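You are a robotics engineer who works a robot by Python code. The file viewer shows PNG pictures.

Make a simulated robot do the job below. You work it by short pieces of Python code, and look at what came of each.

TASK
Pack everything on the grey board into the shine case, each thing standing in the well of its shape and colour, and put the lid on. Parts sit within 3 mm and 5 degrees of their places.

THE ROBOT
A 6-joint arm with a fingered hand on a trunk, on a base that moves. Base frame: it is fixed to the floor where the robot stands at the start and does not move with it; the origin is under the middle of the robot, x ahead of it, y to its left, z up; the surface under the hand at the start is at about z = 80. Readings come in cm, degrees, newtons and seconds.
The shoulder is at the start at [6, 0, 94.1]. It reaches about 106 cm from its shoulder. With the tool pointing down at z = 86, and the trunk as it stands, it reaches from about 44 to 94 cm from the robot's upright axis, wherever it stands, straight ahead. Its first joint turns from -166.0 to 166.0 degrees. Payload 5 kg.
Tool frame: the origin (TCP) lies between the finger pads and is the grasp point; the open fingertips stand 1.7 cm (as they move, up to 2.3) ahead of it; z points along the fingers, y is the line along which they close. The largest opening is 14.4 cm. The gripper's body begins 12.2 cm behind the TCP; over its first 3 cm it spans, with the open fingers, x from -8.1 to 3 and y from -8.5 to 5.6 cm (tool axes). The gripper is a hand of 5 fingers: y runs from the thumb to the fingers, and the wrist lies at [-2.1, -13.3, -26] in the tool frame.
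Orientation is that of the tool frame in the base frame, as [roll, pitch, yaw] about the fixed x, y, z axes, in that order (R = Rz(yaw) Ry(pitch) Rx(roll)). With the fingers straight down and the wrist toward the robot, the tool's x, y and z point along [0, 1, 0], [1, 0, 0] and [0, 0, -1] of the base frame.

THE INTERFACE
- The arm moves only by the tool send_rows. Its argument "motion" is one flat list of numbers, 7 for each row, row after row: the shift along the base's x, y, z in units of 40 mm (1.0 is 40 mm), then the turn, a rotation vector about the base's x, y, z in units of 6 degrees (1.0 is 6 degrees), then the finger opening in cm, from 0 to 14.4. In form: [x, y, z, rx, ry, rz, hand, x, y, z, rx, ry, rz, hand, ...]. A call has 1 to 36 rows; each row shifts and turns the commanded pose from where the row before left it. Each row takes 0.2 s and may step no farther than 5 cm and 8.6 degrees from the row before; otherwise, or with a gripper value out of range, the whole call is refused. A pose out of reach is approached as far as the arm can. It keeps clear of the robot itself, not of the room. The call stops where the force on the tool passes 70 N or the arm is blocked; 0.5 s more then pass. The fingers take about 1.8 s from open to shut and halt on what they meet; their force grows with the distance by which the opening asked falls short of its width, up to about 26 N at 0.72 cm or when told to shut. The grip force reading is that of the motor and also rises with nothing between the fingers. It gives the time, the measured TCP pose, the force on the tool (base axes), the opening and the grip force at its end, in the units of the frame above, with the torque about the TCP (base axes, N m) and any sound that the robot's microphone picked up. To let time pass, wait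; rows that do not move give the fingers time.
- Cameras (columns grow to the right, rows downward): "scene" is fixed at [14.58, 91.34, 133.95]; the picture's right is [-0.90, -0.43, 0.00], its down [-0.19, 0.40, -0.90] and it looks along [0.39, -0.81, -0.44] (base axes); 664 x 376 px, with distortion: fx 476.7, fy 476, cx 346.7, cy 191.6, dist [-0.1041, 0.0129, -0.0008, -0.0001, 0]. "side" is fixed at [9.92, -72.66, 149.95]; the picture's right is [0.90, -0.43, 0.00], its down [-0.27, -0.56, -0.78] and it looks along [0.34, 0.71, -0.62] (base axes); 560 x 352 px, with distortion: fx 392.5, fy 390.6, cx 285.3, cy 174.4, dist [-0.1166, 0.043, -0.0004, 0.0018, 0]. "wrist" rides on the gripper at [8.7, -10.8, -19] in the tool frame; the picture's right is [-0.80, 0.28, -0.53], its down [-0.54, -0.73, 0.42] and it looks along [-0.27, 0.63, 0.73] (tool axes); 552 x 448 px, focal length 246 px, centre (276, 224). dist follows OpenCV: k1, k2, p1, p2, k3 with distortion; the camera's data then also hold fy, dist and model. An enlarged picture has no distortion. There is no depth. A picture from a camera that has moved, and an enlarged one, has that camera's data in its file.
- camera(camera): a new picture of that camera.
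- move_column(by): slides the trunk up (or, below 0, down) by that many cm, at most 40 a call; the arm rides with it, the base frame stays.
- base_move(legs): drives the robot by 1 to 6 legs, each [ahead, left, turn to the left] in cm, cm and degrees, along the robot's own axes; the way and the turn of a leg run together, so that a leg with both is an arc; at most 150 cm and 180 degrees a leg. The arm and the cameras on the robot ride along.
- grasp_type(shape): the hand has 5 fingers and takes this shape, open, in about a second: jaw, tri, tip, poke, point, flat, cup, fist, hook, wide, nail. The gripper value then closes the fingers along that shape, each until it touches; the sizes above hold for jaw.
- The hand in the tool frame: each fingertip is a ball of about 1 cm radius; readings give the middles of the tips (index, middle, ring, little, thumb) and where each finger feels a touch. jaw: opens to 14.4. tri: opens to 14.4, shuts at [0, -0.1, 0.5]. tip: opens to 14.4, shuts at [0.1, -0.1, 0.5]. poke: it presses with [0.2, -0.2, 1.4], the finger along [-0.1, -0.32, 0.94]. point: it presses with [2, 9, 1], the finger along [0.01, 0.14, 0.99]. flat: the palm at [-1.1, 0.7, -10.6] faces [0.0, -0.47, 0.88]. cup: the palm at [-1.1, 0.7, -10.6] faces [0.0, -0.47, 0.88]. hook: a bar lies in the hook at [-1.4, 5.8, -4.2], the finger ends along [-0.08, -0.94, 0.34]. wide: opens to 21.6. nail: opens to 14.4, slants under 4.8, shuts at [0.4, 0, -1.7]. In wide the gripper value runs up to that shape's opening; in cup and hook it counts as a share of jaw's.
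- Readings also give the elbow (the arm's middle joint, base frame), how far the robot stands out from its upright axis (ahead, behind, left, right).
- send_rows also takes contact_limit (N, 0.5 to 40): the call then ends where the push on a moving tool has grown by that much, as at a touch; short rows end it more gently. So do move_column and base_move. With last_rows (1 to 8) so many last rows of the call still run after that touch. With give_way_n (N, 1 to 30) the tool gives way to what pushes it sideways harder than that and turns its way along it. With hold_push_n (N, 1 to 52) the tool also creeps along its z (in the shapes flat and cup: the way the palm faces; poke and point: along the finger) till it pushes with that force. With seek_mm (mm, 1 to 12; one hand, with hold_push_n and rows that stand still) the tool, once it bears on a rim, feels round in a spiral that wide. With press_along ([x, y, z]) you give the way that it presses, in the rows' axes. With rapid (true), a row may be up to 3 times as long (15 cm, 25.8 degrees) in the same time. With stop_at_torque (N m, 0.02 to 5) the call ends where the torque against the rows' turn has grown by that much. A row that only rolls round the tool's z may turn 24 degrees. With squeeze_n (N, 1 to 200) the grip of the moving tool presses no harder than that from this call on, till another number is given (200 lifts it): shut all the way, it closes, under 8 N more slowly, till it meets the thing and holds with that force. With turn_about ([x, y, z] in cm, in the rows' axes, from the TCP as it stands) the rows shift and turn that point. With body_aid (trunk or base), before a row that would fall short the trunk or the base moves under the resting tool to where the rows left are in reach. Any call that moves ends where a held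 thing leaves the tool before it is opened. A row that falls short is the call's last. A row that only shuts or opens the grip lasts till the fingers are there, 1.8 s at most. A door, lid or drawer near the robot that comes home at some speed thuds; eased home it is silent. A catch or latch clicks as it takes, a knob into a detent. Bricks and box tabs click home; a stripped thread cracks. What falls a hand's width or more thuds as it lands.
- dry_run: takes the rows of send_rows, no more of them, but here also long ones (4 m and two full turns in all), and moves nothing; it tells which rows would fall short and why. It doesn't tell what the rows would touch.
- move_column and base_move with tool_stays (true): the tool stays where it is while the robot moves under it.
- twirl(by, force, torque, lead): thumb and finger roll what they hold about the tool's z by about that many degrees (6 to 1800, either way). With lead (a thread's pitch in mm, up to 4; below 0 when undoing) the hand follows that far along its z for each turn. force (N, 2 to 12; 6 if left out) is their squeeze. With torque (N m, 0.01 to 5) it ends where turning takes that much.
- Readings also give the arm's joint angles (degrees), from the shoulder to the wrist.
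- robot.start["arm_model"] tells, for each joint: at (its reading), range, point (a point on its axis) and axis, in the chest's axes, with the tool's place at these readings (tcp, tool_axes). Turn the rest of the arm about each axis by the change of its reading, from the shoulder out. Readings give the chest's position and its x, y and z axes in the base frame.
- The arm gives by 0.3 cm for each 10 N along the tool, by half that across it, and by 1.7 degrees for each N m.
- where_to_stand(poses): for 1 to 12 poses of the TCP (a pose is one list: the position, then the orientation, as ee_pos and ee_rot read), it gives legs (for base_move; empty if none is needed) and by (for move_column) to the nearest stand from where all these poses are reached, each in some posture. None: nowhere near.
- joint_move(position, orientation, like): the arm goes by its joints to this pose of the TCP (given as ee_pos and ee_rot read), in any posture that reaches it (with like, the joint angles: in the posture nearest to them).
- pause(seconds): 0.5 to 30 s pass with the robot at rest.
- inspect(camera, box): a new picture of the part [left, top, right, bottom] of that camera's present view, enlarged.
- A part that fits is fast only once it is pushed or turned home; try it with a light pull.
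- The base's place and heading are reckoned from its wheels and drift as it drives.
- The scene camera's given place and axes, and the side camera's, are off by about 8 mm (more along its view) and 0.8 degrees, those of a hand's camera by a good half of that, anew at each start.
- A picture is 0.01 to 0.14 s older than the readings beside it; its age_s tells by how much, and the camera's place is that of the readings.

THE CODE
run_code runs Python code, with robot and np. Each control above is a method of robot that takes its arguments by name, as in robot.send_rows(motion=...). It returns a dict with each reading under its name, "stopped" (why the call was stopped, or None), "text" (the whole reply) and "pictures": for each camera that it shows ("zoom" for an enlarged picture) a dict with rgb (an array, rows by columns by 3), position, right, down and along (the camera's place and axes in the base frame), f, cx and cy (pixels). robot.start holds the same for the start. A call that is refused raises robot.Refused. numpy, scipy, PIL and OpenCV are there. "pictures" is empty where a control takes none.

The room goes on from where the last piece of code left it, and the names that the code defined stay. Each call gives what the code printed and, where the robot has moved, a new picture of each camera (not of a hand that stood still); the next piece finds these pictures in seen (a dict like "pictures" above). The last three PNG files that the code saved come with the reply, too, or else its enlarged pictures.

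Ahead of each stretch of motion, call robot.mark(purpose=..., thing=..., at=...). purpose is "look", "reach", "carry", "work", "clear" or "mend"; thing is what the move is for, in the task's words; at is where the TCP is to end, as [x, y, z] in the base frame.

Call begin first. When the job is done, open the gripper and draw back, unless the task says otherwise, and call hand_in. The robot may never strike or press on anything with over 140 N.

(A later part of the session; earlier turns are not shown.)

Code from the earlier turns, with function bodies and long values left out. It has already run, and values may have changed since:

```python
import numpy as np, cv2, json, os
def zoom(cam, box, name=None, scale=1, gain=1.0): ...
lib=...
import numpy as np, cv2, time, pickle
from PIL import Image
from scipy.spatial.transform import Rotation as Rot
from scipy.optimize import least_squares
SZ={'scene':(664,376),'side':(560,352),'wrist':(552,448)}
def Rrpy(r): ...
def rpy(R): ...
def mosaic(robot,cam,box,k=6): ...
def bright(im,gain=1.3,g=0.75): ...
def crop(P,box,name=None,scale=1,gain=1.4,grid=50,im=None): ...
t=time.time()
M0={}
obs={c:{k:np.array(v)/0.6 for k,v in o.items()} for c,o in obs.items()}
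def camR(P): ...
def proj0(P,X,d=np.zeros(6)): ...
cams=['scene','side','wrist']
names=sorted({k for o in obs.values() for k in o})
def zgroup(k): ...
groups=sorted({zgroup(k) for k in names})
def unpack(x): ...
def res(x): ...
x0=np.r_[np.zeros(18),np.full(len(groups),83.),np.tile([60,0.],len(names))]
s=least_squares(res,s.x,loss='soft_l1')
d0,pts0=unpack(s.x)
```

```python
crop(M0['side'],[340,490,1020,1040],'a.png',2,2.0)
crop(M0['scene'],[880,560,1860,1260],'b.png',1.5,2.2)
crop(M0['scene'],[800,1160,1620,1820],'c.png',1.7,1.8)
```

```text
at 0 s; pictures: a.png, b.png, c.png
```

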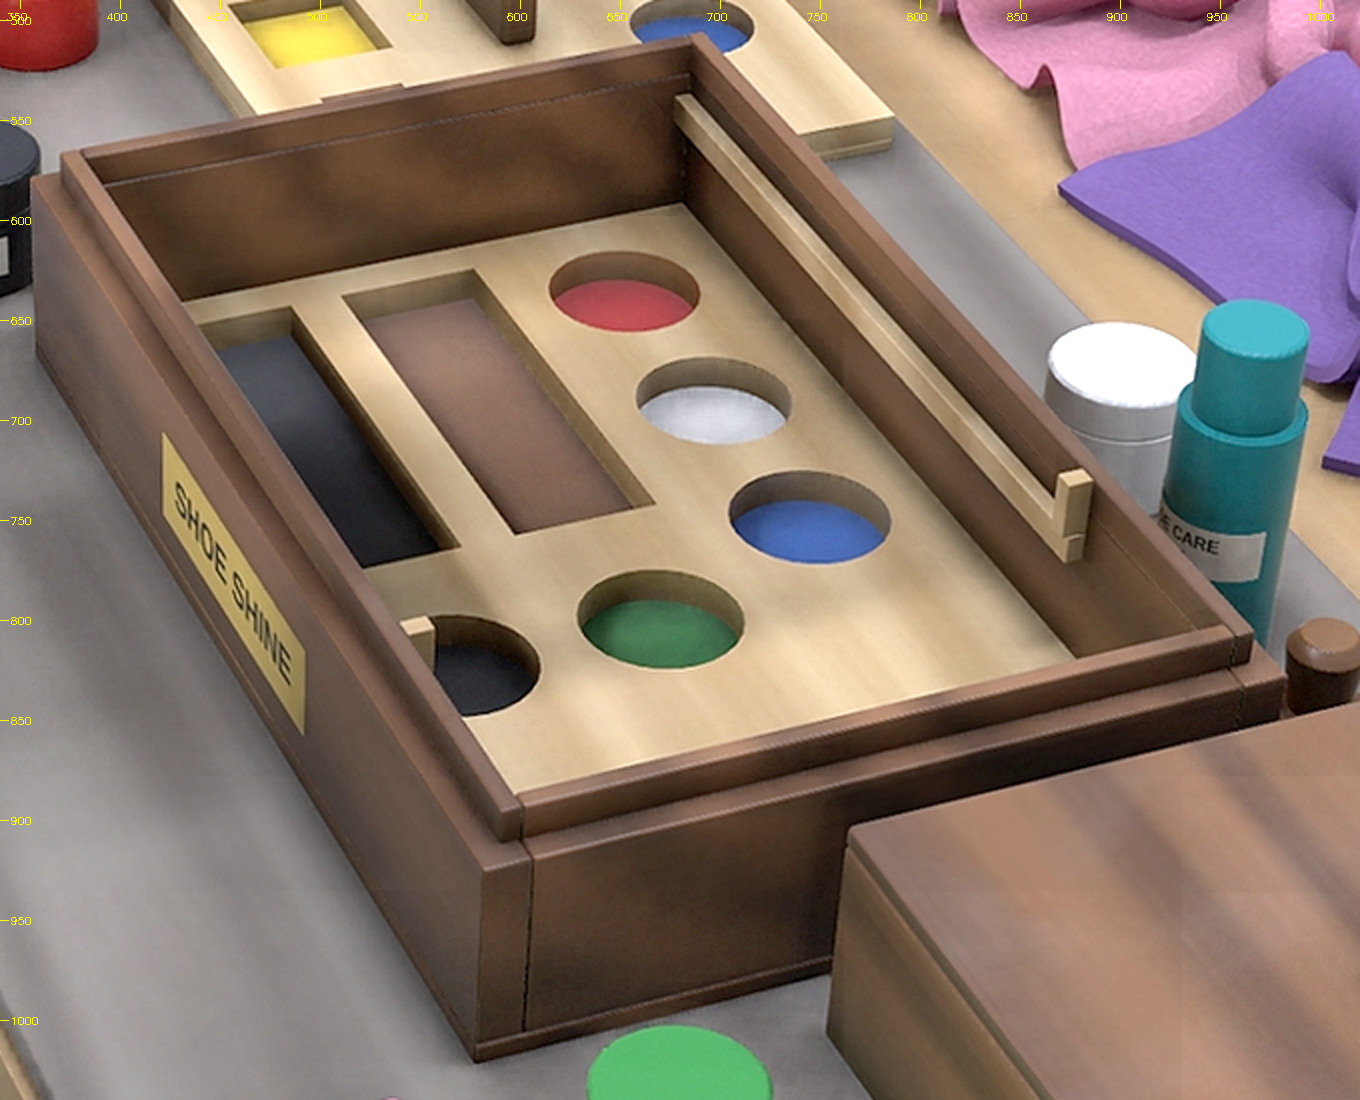

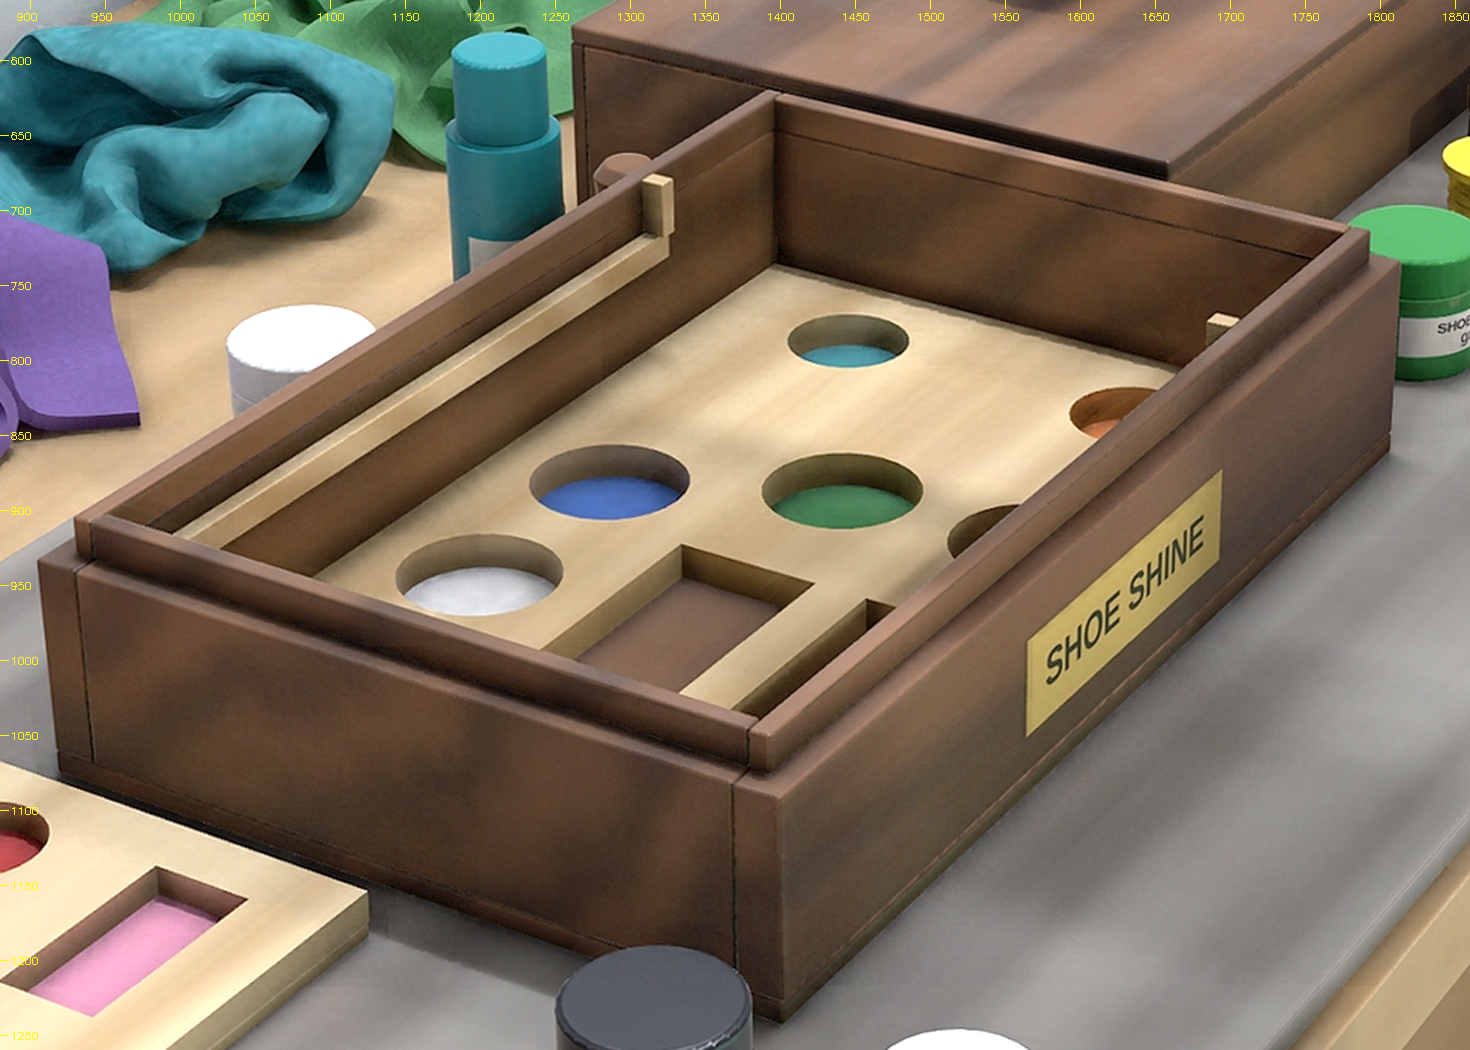

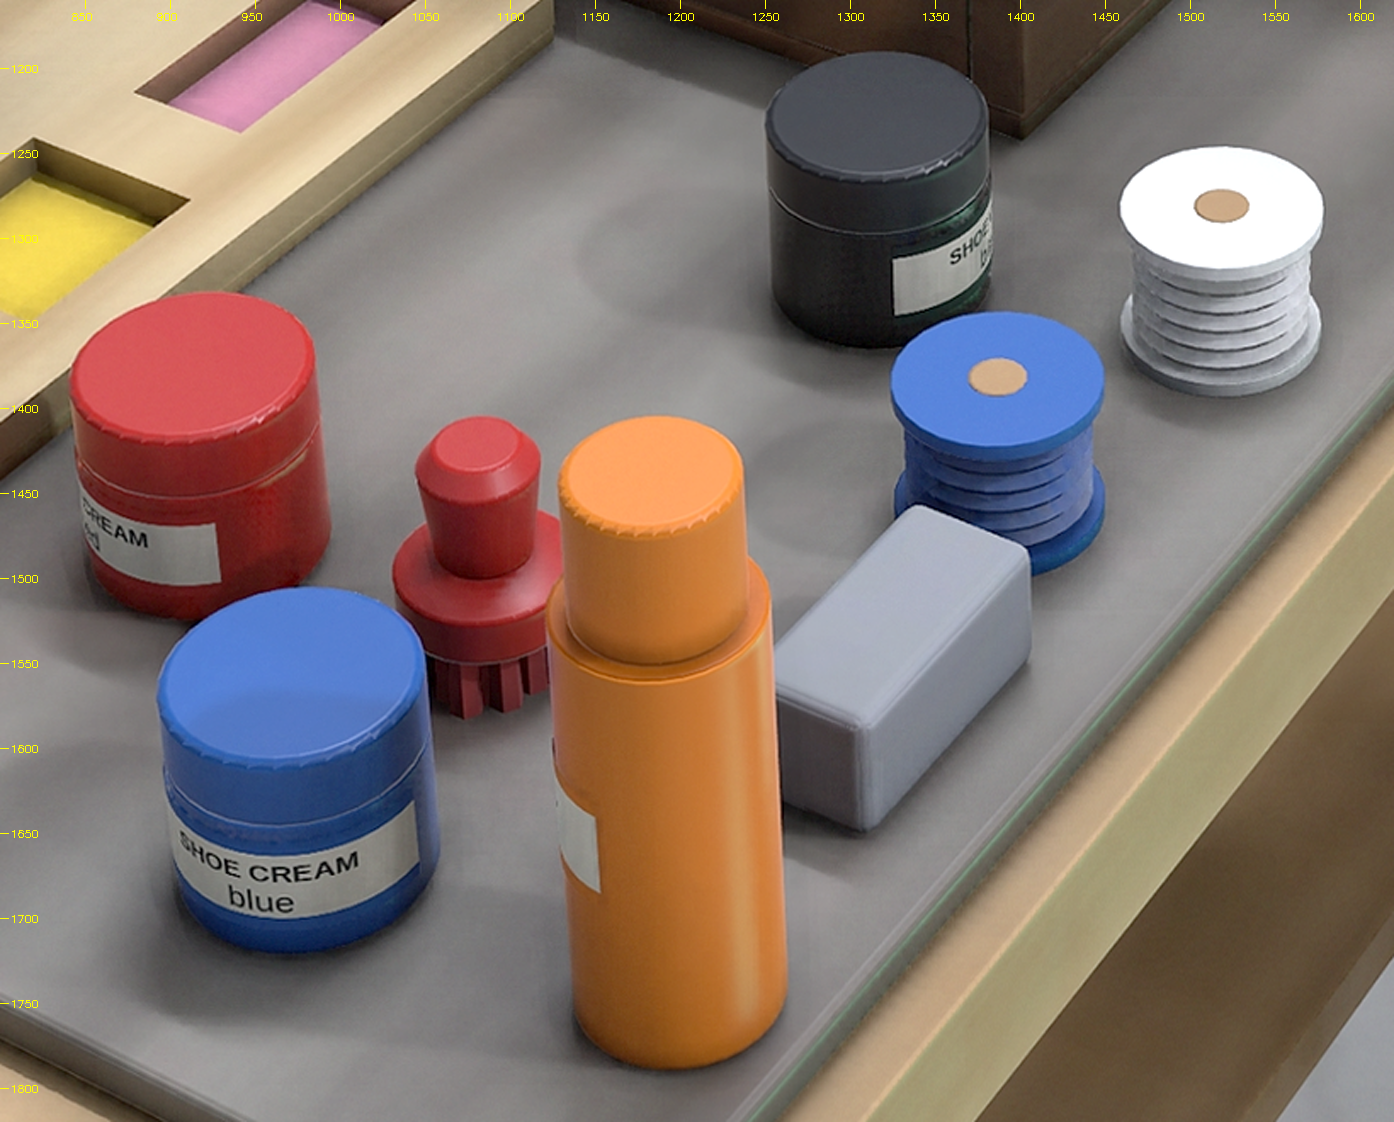

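```python
lib2 = r'''
from scipy.ndimage import map_coordinates, gaussian_filter
def camR(P):
    R=np.stack([P['right'],P['down'],P['along']],1); U,_,V=np.linalg.svd(R); return U@V
def campose(P,prm):
    c=P['cam']; d=np.array([prm[c+str(i)] for i in range(6)])
    if 'R0' not in P: P['R0']=camR(P)
    R0=P['R0']
    R=R0@Rot.from_rotvec(np.radians(d[3:])).as_matrix(); o=P['position']+R0@d[:3]
    v=P.get('vid')
    if v is not None and (v+'_0') in prm:
        e=np.array([prm[v+'_'+str(i)] for i in range(6)])
        dR=Rot.from_rotvec(np.radians(e[3:])).as_matrix(); t=np.array(P['ee_pos'])
        R=dR@R; o=t+dR@(o-t)+e[:3]
    return R,o
def projRo(P,R,o,X):
    q=(np.atleast_2d(X)-o)@R
    return np.stack([P['f']*q[:,0]/q[:,2]+P['cx'],P['f']*q[:,1]/q[:,2]+P['cy']],1)
def proj(P,X,prm=None):
    R,o=campose(P,PRM if prm is None else prm); return projRo(P,R,o,X)
def ray(P,uv,prm=None):
    R,o=campose(P,PRM if prm is None else prm)
    d=R@np.array([(uv[0]-P['cx'])/P['f'],(uv[1]-P['cy'])/P['f'],1]); return o,d/np.linalg.norm(d)
def onz(P,uv,z):
    o,d=ray(P,uv); return o+d*(z-o[2])/d[2]
def tri(*a):
    A=np.zeros((3,3));b=np.zeros(3); rs=[ray(P,uv) for P,uv in a]
    for o,d in rs:
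        Q=np.eye(3)-np.outer(d,d); A+=Q; b+=Q@o
    X=np.linalg.solve(A,b)
    return X,[float(np.round(np.linalg.norm(np.cross(X-o,d)),3)) for o,d in rs]
def Rz(a):
    a=np.radians(a); return np.array([[np.cos(a),-np.sin(a),0],[np.sin(a),np.cos(a),0],[0,0,1]])
def toW(p,fr,L):
    return np.atleast_2d(L)@Rz(p[fr+'a']).T+np.array([p[fr+'x'],p[fr+'y'],p[fr+'z']])
def toL(p,fr,X):
    return (np.atleast_2d(X)-np.array([p[fr+'x'],p[fr+'y'],p[fr+'z']]))@Rz(p[fr+'a'])
def circ(u,v,z,r,n=48):
    t=np.arange(n)*2*np.pi/n
    return np.stack([u+r*np.cos(t),v+r*np.sin(t),np.full(n,z)],1),np.stack([-np.sin(t),np.cos(t),0*t],1)
def seg(a,b,n=12,m=0.08):
    a=np.array(a,float);b=np.array(b,float);t=np.linspace(m,1-m,n)[:,None]
    return a+(b-a)*t,np.tile((b-a)/np.linalg.norm(b-a),(n,1))
def rect(u,v,z,a,b,n=(8,14),m=0.08):
    c=[(u-a,v-b,z),(u+a,v-b,z),(u+a,v+b,z),(u-a,v+b,z)]
    s=[seg(c[i],c[(i+1)%4],n[i%2],m) for i in range(4)]
    return np.vstack([x[0] for x in s]),np.vstack([x[1] for x in s])
def inW(p,fr,c):
    return toW(p,fr,c[0]),c[1]@Rz(p[fr+'a']).T
def occluded(o,X,boxes,cyls,eps=0.12):
    occ=np.zeros(len(X),bool); D=X-o; Ln=np.linalg.norm(D,axis=1); tmax=1-eps/Ln
    for (org,a,lo,hi) in boxes:
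        R=Rz(a); oo=(o-org)@R; dd=D@R; dd=np.where(np.abs(dd)<1e-9,1e-9,dd)
        t1=(np.array(lo)-oo)/dd; t2=(np.array(hi)-oo)/dd
        tn=np.minimum(t1,t2).max(1); tf=np.maximum(t1,t2).min(1)
        occ|=(tn<tf)&(tn<tmax)&(tf>0)
    for (x,y,z0,z1,r) in cyls:
        ox=o[:2]-np.array([x,y]); A=(D[:,:2]**2).sum(1)+1e-12; B=D[:,:2]@ox; C=ox@ox-r*r
        disc=B*B-A*C; ok=disc>0; sq=np.sqrt(np.maximum(disc,0))
        ta=(-B-sq)/A; tb=(-B+sq)/A; t1=(z0-o[2])/D[:,2]; t2=(z1-o[2])/D[:,2]
        tn=np.maximum(ta,np.minimum(t1,t2)); tf=np.minimum(tb,np.maximum(t1,t2))
        occ|=ok&(tn<tf)&(tn<tmax)&(tf>0)
    return occ
def prep(P):
    if 'g' not in P:
        P['g']=gaussian_filter((P['rgb'].astype(np.float32)/255)**0.8*255,(0.7,0.7,0)).astype(np.float32)
    return P['g']
def find_edges(P,uv,nrm,w,thr=2.5):
    g=prep(P); H,W=g.shape[:2]
    s=np.arange(-w-1.5,w+1.51,0.5); tt=np.array([-2,-1,0,1,2.])
    tan=np.stack([-nrm[:,1],nrm[:,0]],1)
    Q=uv[:,None,None,:]+s[None,:,None,None]*nrm[:,None,None,:]+tt[None,None,:,None]*tan[:,None,None,:]-0.5
    ins=((Q[...,0]>1)&(Q[...,0]<W-2)&(Q[...,1]>1)&(Q[...,1]<H-2)).all((1,2))
    prof=np.stack([map_coordinates(g[...,c],[Q[...,1],Q[...,0]],order=1,mode='nearest').mean(2) for c in range(3)],-1)
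    G=np.linalg.norm(prof[:,2:]-prof[:,:-2],axis=2); sc=s[1:-1]
    Gw=G*np.exp(-0.5*(sc/(1.2*w))**2)
    i=Gw[:,1:-1].argmax(1)+1; k=np.arange(len(uv))
    a,b,c=G[k,i-1],G[k,i],G[k,i+1]
    ok=ins&(b>thr)&(b>=a*0.999)&(b>=c*0.999)&(prof.max(2).min(1)>1.0)
    off=sc[i]+0.5*np.clip(0.5*(a-c)/np.minimum(a-2*b+c,-1e-6),-1,1)
    return off,ok,b
def measure(P,prm,model,w,occ=None,thr=2.5):
    R,o=campose(P,prm); X,T=model(prm,o)
    uv=projRo(P,R,o,X); t=projRo(P,R,o,X+0.01*T)-uv; t/=np.linalg.norm(t,axis=1)[:,None]+1e-12
    n=np.stack([t[:,1],-t[:,0]],1)
    front=((X-o)@R[:,2])>2
    uv=np.where(front[:,None],uv,-100)
    off,ok,st=find_edges(P,uv,n,w,thr)
    if occ is not None: ok&=~occluded(o,X,*occ(prm))
    if 'mask' in P:
        ui=np.clip(uv.astype(int),0,np.array(P['mask'].shape[::-1])-1); ok&=~P['mask'][ui[:,1],ui[:,0]]
    return dict(idx=np.where(ok)[0],e=(uv+off[:,None]*n)[ok],n=n[ok],off=off[ok])
def fit(views,prm,model,free,ws=(6,4,2.5),occ=None,prior=None,sig=0.5,verbose=True,thr=2.5,extra=None):
    prm=dict(prm); prior=prior or {}
    for w in ws:
        ms=[measure(P,prm,model,w*P.get('ws',1),occ,thr) for P in views]
        def res(x,parts=False):
            p=dict(prm); p.update(zip(free,x)); r=[]
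            for P,m in zip(views,ms):
                R,o=campose(P,p); X,_=model(p,o)
                r.append(((projRo(P,R,o,X[m['idx']])-m['e'])*m['n']).sum(1))
            if parts: return r
            r=np.concatenate(r)/sig; fs=max(1.0,w/3)
            r=np.sign(r)*fs*np.sqrt(np.log1p((r/fs)**2))
            pr=[(p[k]-v[0])/v[1] for k,v in prior.items() if k in free]
            ex=extra(p) if extra else []
            return np.r_[r,pr,ex,(x-x0)*0.02]
        x0=np.array([prm[k] for k in free],float)
        s=least_squares(res,x0,max_nfev=15,x_scale='jac')
        prm.update(zip(free,map(float,s.x)))
    r=res(s.x,True)
    if verbose: print('fit:',[(P.get('vid',P['cam']),len(x),round(float(np.median(np.abs(x))*1.48),2) if len(x) else None) for P,x in zip(views,r)])
    prm['_ms']=ms
    try: prm['_sd']=dict(zip(free,np.sqrt(np.diag(np.linalg.inv(s.jac.T@s.jac)))))
    except Exception: pass
    return prm
def overlay(P,prm,model,name,box=None,scale=1,occ=None,gain=1.6,pad=40,grid=50,ret=False):
    R,o=campose(P,prm); X,T=model(prm,o)
    if occ is not None: X=X[~occluded(o,X,*occ(prm))]
    uv=projRo(P,R,o,X); H,W=P['rgb'].shape[:2]
    if box is None: box=[max(0,uv[:,0].min()-pad),max(0,uv[:,1].min()-pad),min(W,uv[:,0].max()+pad),min(H,uv[:,1].max()+pad)]
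    box=[int(b) for b in box]
    if scale is None: scale=min(4,700/max(box[2]-box[0],box[3]-box[1]))
    c=crop(P,box,None,scale,gain,grid)
    for u in uv:
        q=((u-np.array(box[:2]))*scale-0.5)*16
        if np.all(np.abs(q)<1e5): cv2.circle(c,(int(q[0]),int(q[1])),18,(0,255,0),-1,cv2.LINE_AA,4)
    if name: Image.fromarray(c).save(name)
    return c
def hcat(ims,name=None):
    H=max(i.shape[0] for i in ims); c=np.hstack([np.pad(i,((0,H-i.shape[0]),(0,4),(0,0))) for i in ims])
    if name: Image.fromarray(c).save(name)
    return c
def vcat(ims,name=None):
    W=max(i.shape[1] for i in ims); c=np.vstack([np.pad(i,((0,4),(0,W-i.shape[1]),(0,0))) for i in ims])
    if name: Image.fromarray(c).save(name)
    return c
'''
open('lib2.py','w').write(lib2); exec(lib2)
PRM={}
for c in cams:
    for i in range(6): PRM[c+str(i)]=float(d0[c][i])
PRM.update(Cx=59.11,Cy=8.35,Cz=82.92,Ca=-4.63,Tx=69.8,Ty=36.02,Tz=82.5,Ta=-4.63)
for k in ('cr','cw','cb','cg','ck','ct','co'):
    L=toL(PRM,'C',pts0[k])[0]; PRM[k+'u']=L[0];PRM[k+'v']=L[1];PRM[k+'r']=2.0 if k not in('ct','co') else 1.6
for k in ('tw','ty','tb','tr','tbr'):
    L=toL(PRM,'T',pts0[k])[0]; PRM[k+'u']=L[0];PRM[k+'v']=L[1];PRM[k+'r']=1.85 if k not in('tr','tbr') else 1.65
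for k,fr in (('br','C'),('bk','C'),('g','T'),('y','T'),('p','T')):
    L=toL(PRM,fr,np.array([pts0[k+'_'+s] for s in('pp','pm','mm','mp')]))
    PRM[k+'_u']=L[:,0].mean();PRM[k+'_v']=L[:,1].mean();PRM[k+'_a']=np.abs(L[:,0]-L[:,0].mean()).mean();PRM[k+'_b']=np.abs(L[:,1]-L[:,1].mean()).mean()
PRM.update(T_a=8.92,T_b=11.02)
CW=('cr','cw','cb','cg','ck','ct','co'); TW=('tw','ty','tb','tr','tbr')
def cat(cs): return np.vstack([c[0] for c in cs]),np.vstack([c[1] for c in cs])
def m_case(p,o=None):
    cs=[circ(p[k+'u'],p[k+'v'],0,p[k+'r']) for k in CW]+[rect(p[k+'_u'],p[k+'_v'],0,p[k+'_a'],p[k+'_b'],(10,24)) for k in('br','bk')]
    return inW(p,'C',cat(cs))
def m_tray(p,o=None):
    cs=[circ(p[k+'u'],p[k+'v'],0,p[k+'r']) for k in TW]+[rect(p[k+'_u'],p[k+'_v'],0,p[k+'_a'],p[k+'_b'],(8,10),0.12) for k in 'gyp']+[rect(0,0,0,p['T_a'],p['T_b'],(30,36),0.03)]
    return inW(p,'T',cat(cs))
def m_ct(p,o=None): return cat([m_case(p),m_tray(p)])
def case_boxes(p,g=0.06):
    org=np.array([p['Cx'],p['Cy'],p['Cz']]);a=p['Ca']; ia,ib=9.0-g,14.7-g; h=5.2+g
    B=[(org,a,(ia,-15.2,-1.7),(9.5,15.2,h)),(org,a,(-9.5,-15.2,-1.7),(-ia,15.2,h)),(org,a,(-9.5,ib,-1.7),(9.5,15.2,h)),(org,a,(-9.5,-15.2,-1.7),(9.5,-ib,h))]
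    B+=[(org,a,(ia,-15.8,-1.7),(10.1,15.8,4.25)),(org,a,(-10.1,-15.8,-1.7),(-ia,15.8,4.25)),(org,a,(-10.1,ib,-1.7),(10.1,15.8,4.25)),(org,a,(-10.1,-15.8,-1.7),(10.1,-ib,4.25))]
    B+=[(org,a,(8.3,-8.3,2.8),(9,14.7,3.6)),(org,a,(-9,-8.3,2.8),(-8.3,14.7,3.6)),(org,a,(8.3,-8.4,2.8),(9,-7.6,5.2)),(org,a,(-9,-8.4,2.8),(-8.3,-7.6,5.2))]
    return B
def occ0(p):
    B=case_boxes(p); B.append((np.array([p['Tx'],p['Ty'],p['Tz']]),p['Ta'],(-0.7,-3.7,0),(0.7,3.7,3.0)))
    return B,[(57.1,40.96,81.2,85.3,1.95)]
m=np.zeros(M0['wrist']['rgb'].shape[:2],np.uint8)
cv2.fillPoly(m,[np.int32(np.array([(835,1150),(835,1050),(905,940),(1030,860),(1090,700),(1300,480),(1513,480),(1513,800),(1200,1000),(1050,1110)])/0.6)],1)
M0['wrist']['mask']=m>0
PRIOR={}
for c in cams:
    s=0.55 if c=='wrist' else 1
    for i,sg in enumerate([.5,.5,.8,.5,.5,.5]): PRIOR[c+str(i)]=(0,sg*s)
free=[k for k in PRM if k not in('Cx','Cy')]
t=time.time()
PRM=fit(list(M0.values()),PRM,m_ct,free,ws=(6,4,2.5),occ=occ0,prior=PRIOR)
print(time.time()-t)
print({k:round(PRM[k],3) for k in free})
overlay(M0['wrist'],PRM,m_ct,'a.png',scale=0.8,occ=occ0)
overlay(M0['scene'],PRM,m_ct,'b.png',scale=1,occ=occ0)
overlay(M0['side'],PRM,m_ct,'c.png',scale=2,occ=occ0)
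```

```text
fit: [('scene', 709, 0.09), ('side', 645, 0.07), ('wrist', 889, 0.08)]
16.258087396621704
{'scene0': -0.152, 'scene1': -0.566, 'scene2': 0.751, 'scene3': -0.025, 'scene4': 0.144, 'scene5': -0.318, 'side0': 0.338, 'side1': -0.248, 'side2': -1.242, 'side3': 0.078, 'side4': 0.551, 'side5': -0.25, 'wrist0': -0.367, 'wrist1': 0.109, 'wrist2': 0.06, 'wrist3': 0.096, 'wrist4': -0.314, 'wrist5': 0.242, 'Cz': 83.031, 'Ca': -4.573, 'Tx': 69.715, 'Ty': 35.994, 'Tz': 82.628, 'Ta': -4.604, 'cru': 5.382, 'crv': 10.789, 'crr': 2.103, 'cwu': 5.378, 'cwv': 4.992, 'cwr': 2.105, 'cbu': 5.379, 'cbv': -0.802, 'cbr': 2.102, 'cgu': -0.116, 'cgv': -3.496, 'cgr': 2.103, 'cku': -5.714, 'ckv': -3.496, 'ckr': 2.103, 'ctu': 4.378, 'ctv': -11.193, 'ctr': 1.704, 'cou': -4.617, 'cov': -11.192, 'cor': 1.708, 'twu': 5.496, 'twv': 7.797, 'twr': 1.907, 'tyu': 5.498, 'tyv': 2.001, 'tyr': 1.905, 'tbu': 5.498, 'tbv': -3.995, 'tbr': 1.904, 'tru': -0.002, 'trv': -8.195, 'trr': 1.607, 'tbru': 0.003, 'tbrv': 8.198, 'tbrr': 1.608, 'br_u': -0.113, 'br_v': 7.194, 'br_a': 2.014, 'br_b': 6.11, 'bk_u': -5.47, 'bk_v': 7.195, 'bk_a': 1.874, 'bk_b': 6.112, 'g_u': -5.495, 'g_v': 6.797, 'g_a': 1.316, 'g_b': 2.618, 'y_u': -5.496, 'y_v': -0.001, 'y_a': 1.915, 'y_b': 2.114, 'p_u': -5.5, 'p_v': -6.796, 'p_a': 1.316, 'p_b': 2.615, 'T_a': 8.877, 'T_b': 10.999}
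at 0 s; pictures: a.png, b.png, c.png
```

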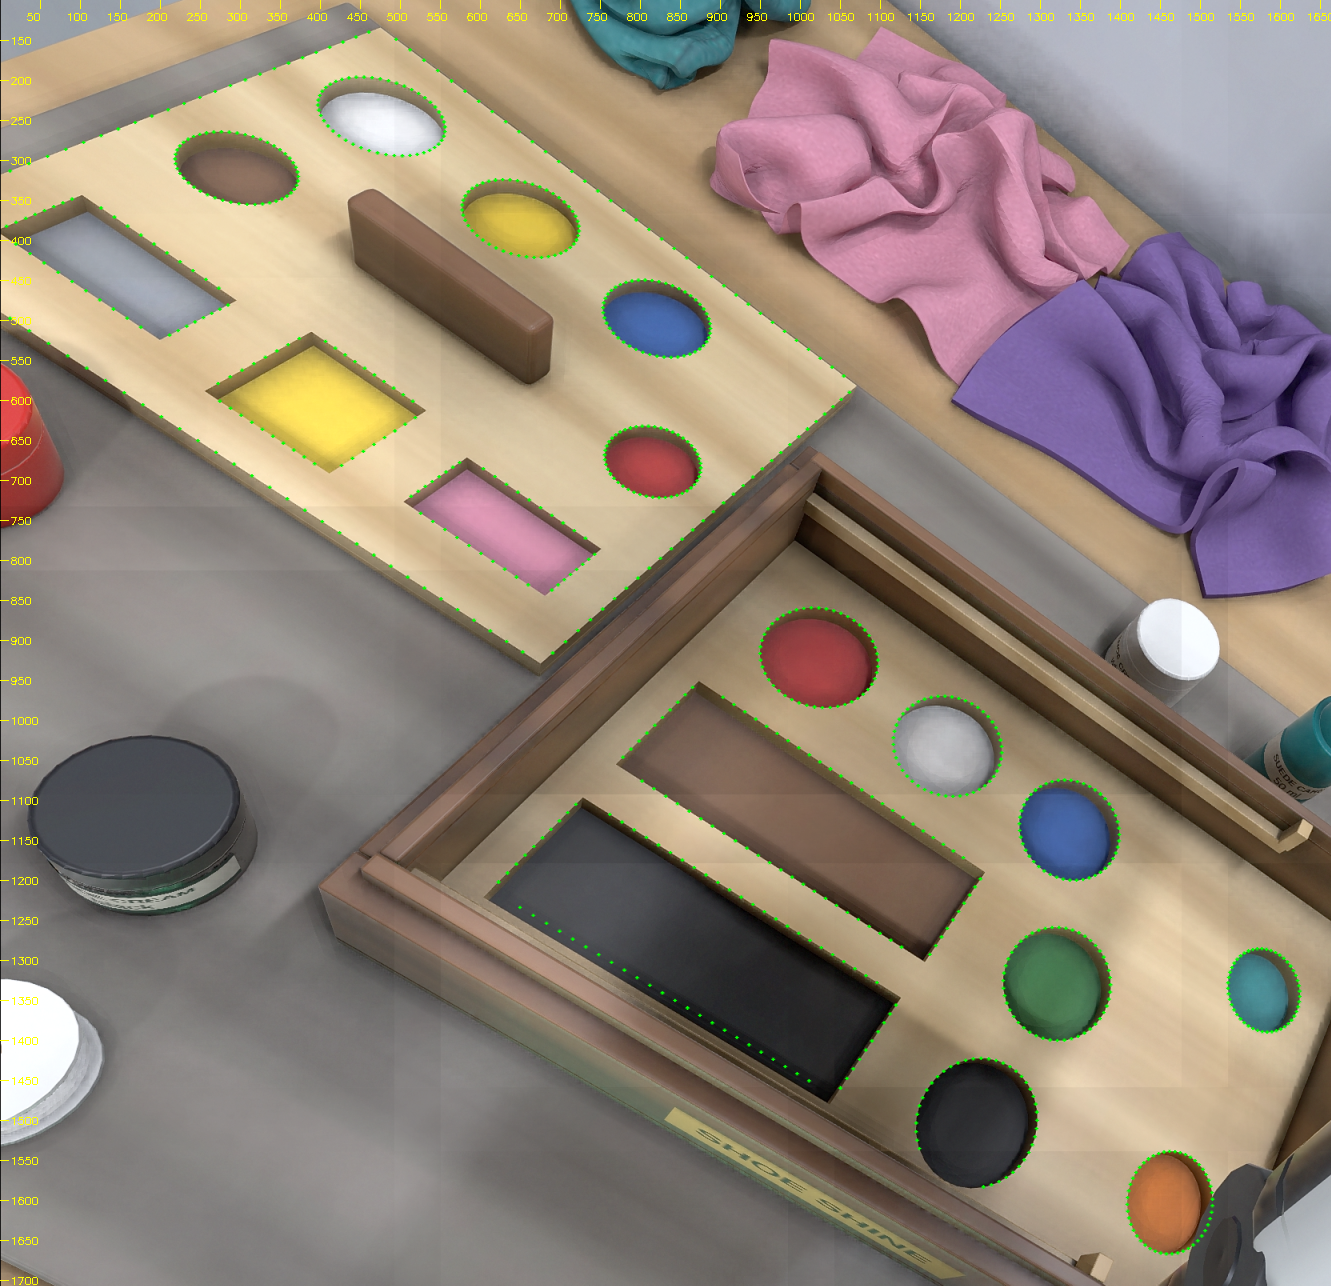

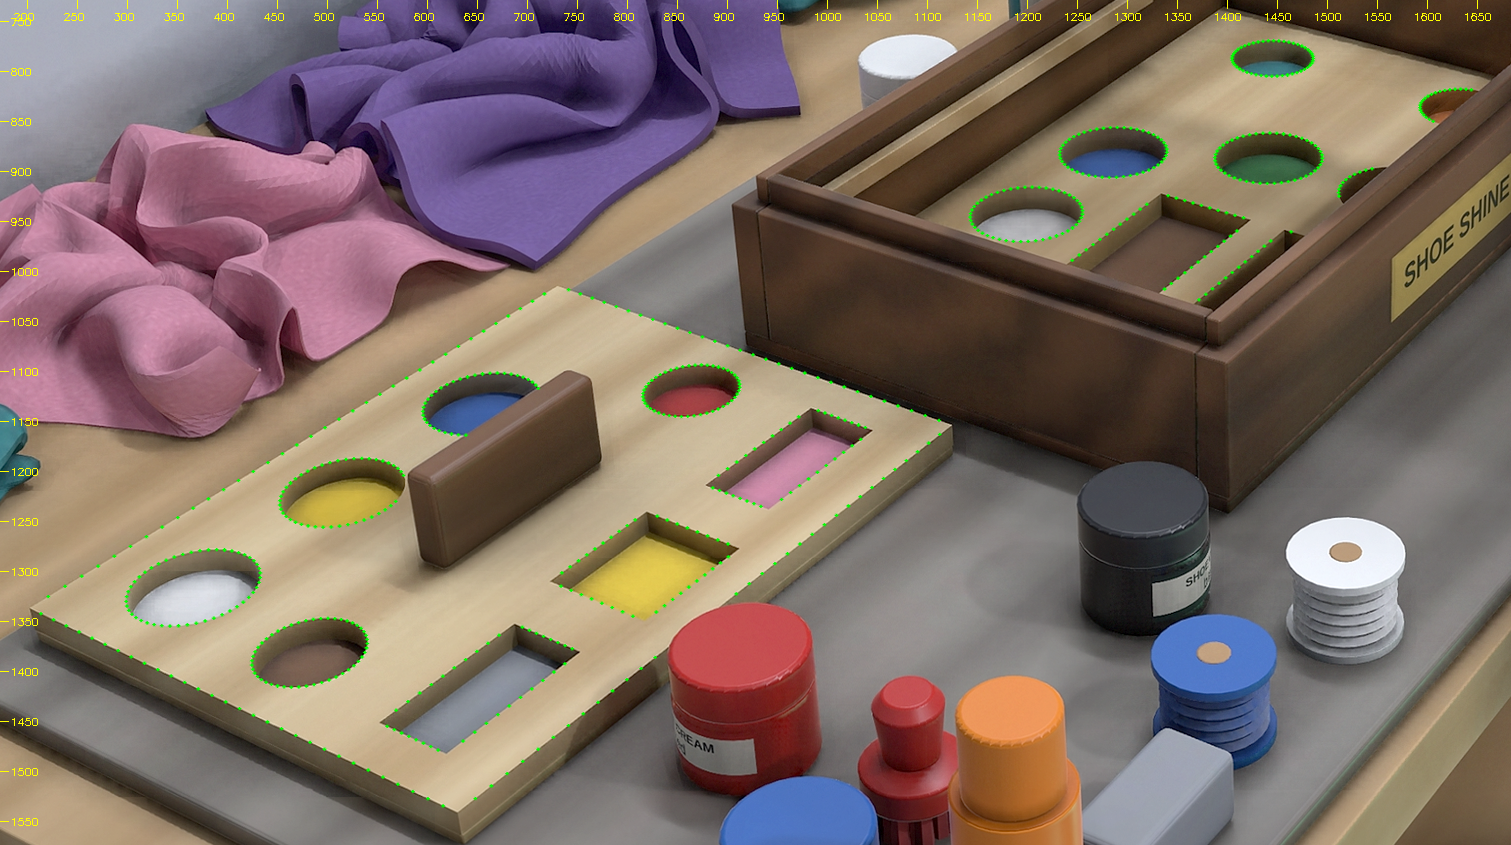

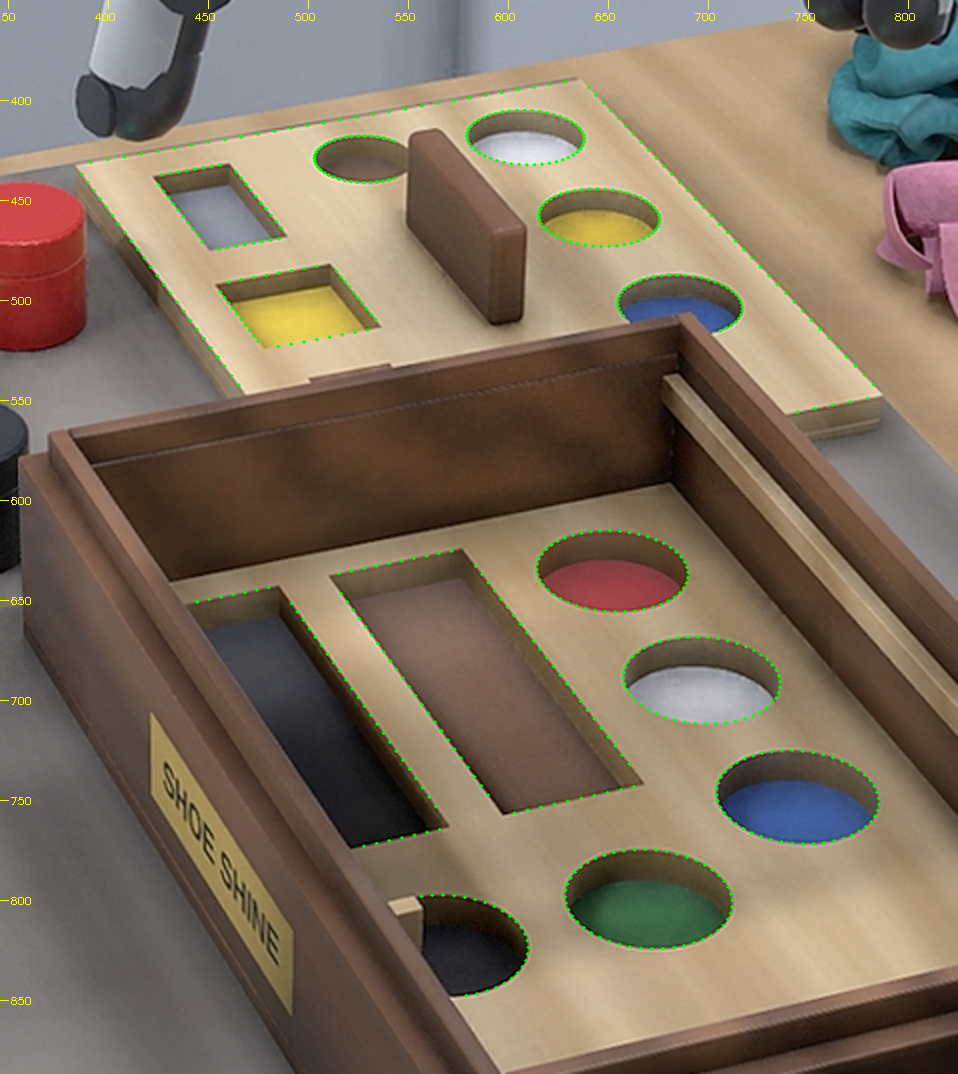

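```python
c=toW(PRM,'C',[-0.116,0,0])[0]; PRM['Cx'],PRM['Cy']=float(c[0]),float(c[1])
for k,(u,v) in dict(cr=(5.5,10.8),cw=(5.5,5),cb=(5.5,-.8),cg=(0,-3.5),ck=(-5.6,-3.5),ct=(4.5,-11.2),co=(-4.5,-11.2),tw=(5.5,7.8),ty=(5.5,2),tb=(5.5,-4),tr=(0,-8.2),tbr=(0,8.2),br_=(0,7.2),bk_=(-5.5,7.2),g_=(-5.5,6.8),y_=(-5.5,0),p_=(-5.5,-6.8)).items():
    PRM[k+'u']=u;PRM[k+'v']=v
PRM['bk_a']=2.014
CAMK=[c+str(i) for c in cams for i in range(6)]
V0=list(M0.values())
PRM=fit(V0,PRM,m_ct,CAMK+['Cx','Cy','Cz','Ca','Tx','Ty','Tz','Ta'],ws=(3,2),occ=occ0,prior=PRIOR)
print({k:round(PRM[k],3) for k in CAMK+['Cx','Cy','Cz','Ca','Tx','Ty','Tz','Ta']})
S,D,W_=M0['scene'],M0['side'],M0['wrist']
def sd(x,y): return (340+x/2,490+y/2)
def sc(x,y): return (880+x/1.5,560+y/1.5)
def L(X): return toL(PRM,'C',X)[0]
def onL(P,uv,axis,val,fr='C'):
    o,d=ray(P,uv); o=toL(PRM,fr,o)[0]; d=d@Rz(PRM[fr+'a']); return o+d*(val-o[axis])/d[axis]
print('plate corner side',onL(D,sd(683,202),2,0),'scene',onL(S,sc(778,263),2,0))
for nm,a,b in [('stop top corner +u (inner,-v)',sd(1070,480),sc(673,176)),('stop top corner(inner,+v)',sd(1060,473),sc(664,184)),('stop near top (inner,-v)',None,None),
   ('rim ++',sd(702,33),sc(75,518)),('rim +-',sd(1252,632),sc(771,91)),('rim --',sd(499,807),sc(1370,231)),('rim -+',sd(62,153),sc(768,736)),
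   ('shoulder -+',sd(32,177),sc(781,798)),('shoulder --',sd(481,871),sc(1400,261)),('bottom --',sd(475,1062),sc(1390,450)),('bottom -+',sd(36,355),sc(785,1023)),
   ('ledge top at stop',sd(1054,530),sc(662,236)),('ledge bottom end',sd(1064,560),sc(669,255))]:
    if a is None: continue
    X,e=tri((D,a),(S,b)); print(nm,L(X),e)
print('well depth', onL(D,sd(476,298),1,13.3), onL(S,sc(682,579),1,1.1))
```

```text
fit: [('scene', 710, 0.11), ('side', 641, 0.08), ('wrist', 901, 0.11)]
{'scene0': -0.156, 'scene1': -0.545, 'scene2': 0.74, 'scene3': -0.021, 'scene4': 0.147, 'scene5': -0.317, 'side0': 0.352, 'side1': -0.234, 'side2': -1.302, 'side3': 0.074, 'side4': 0.545, 'side5': -0.247, 'wrist0': -0.368, 'wrist1': 0.1, 'wrist2': 0.053, 'wrist3': 0.081, 'wrist4': -0.307, 'wrist5': 0.233, 'Cx': 58.996, 'Cy': 8.349, 'Cz': 83.011, 'Ca': -4.587, 'Tx': 69.719, 'Ty': 35.996, 'Tz': 82.61, 'Ta': -4.609}
plate corner side [ 9.03 14.53  0.  ] scene [  8.96 -14.58   0.  ]
stop top corner +u (inner,-v) [ 8.32 -8.27  5.31] [0.029, 0.029]
stop top corner(inner,+v) [ 8.31 -7.82  5.23] [0.019, 0.019]
rim ++ [ 9.47 14.99  5.15] [0.001, 0.001]
rim +- [  9.42 -15.03   5.17] [0.015, 0.015]
rim -- [ -9.53 -14.9    5.21] [0.007, 0.007]
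rim -+ [-9.47 15.    5.15] [0.001, 0.001]
shoulder -+ [-10.16  15.61   4.19] [0.02, 0.02]
shoulder -- [-10.19 -15.62   4.16] [0.043, 0.043]
bottom -- [-10.17 -15.64  -1.53] [0.009, 0.009]
bottom -+ [-10.19  15.61  -1.52] [0.01, 0.01]
ledge top at stop [ 8.39 -7.84  3.59] [0.045, 0.045]
ledge bottom end [ 8.5  -8.25  2.88] [0.013, 0.013]
well depth [ 2.11 13.3  -0.98] [ 2.01  1.1  -1.01]
at 0 s; pictures: none, as the robot has not moved
```

```python
crop(M0['side'],[400,960,1120,1680],'a.png',1.8,1.8)
crop(M0['scene'],[1740,500,2280,900],'b.png',2.4,1.9)
hcat([crop(M0['scene'],[1480,370,1760,550],None,2.4,2.2),crop(M0['side'],[1010,880,1360,1180],None,2,2.2)],'c.png');
```

```text
at 0 s; pictures: a.png, b.png, c.png
```

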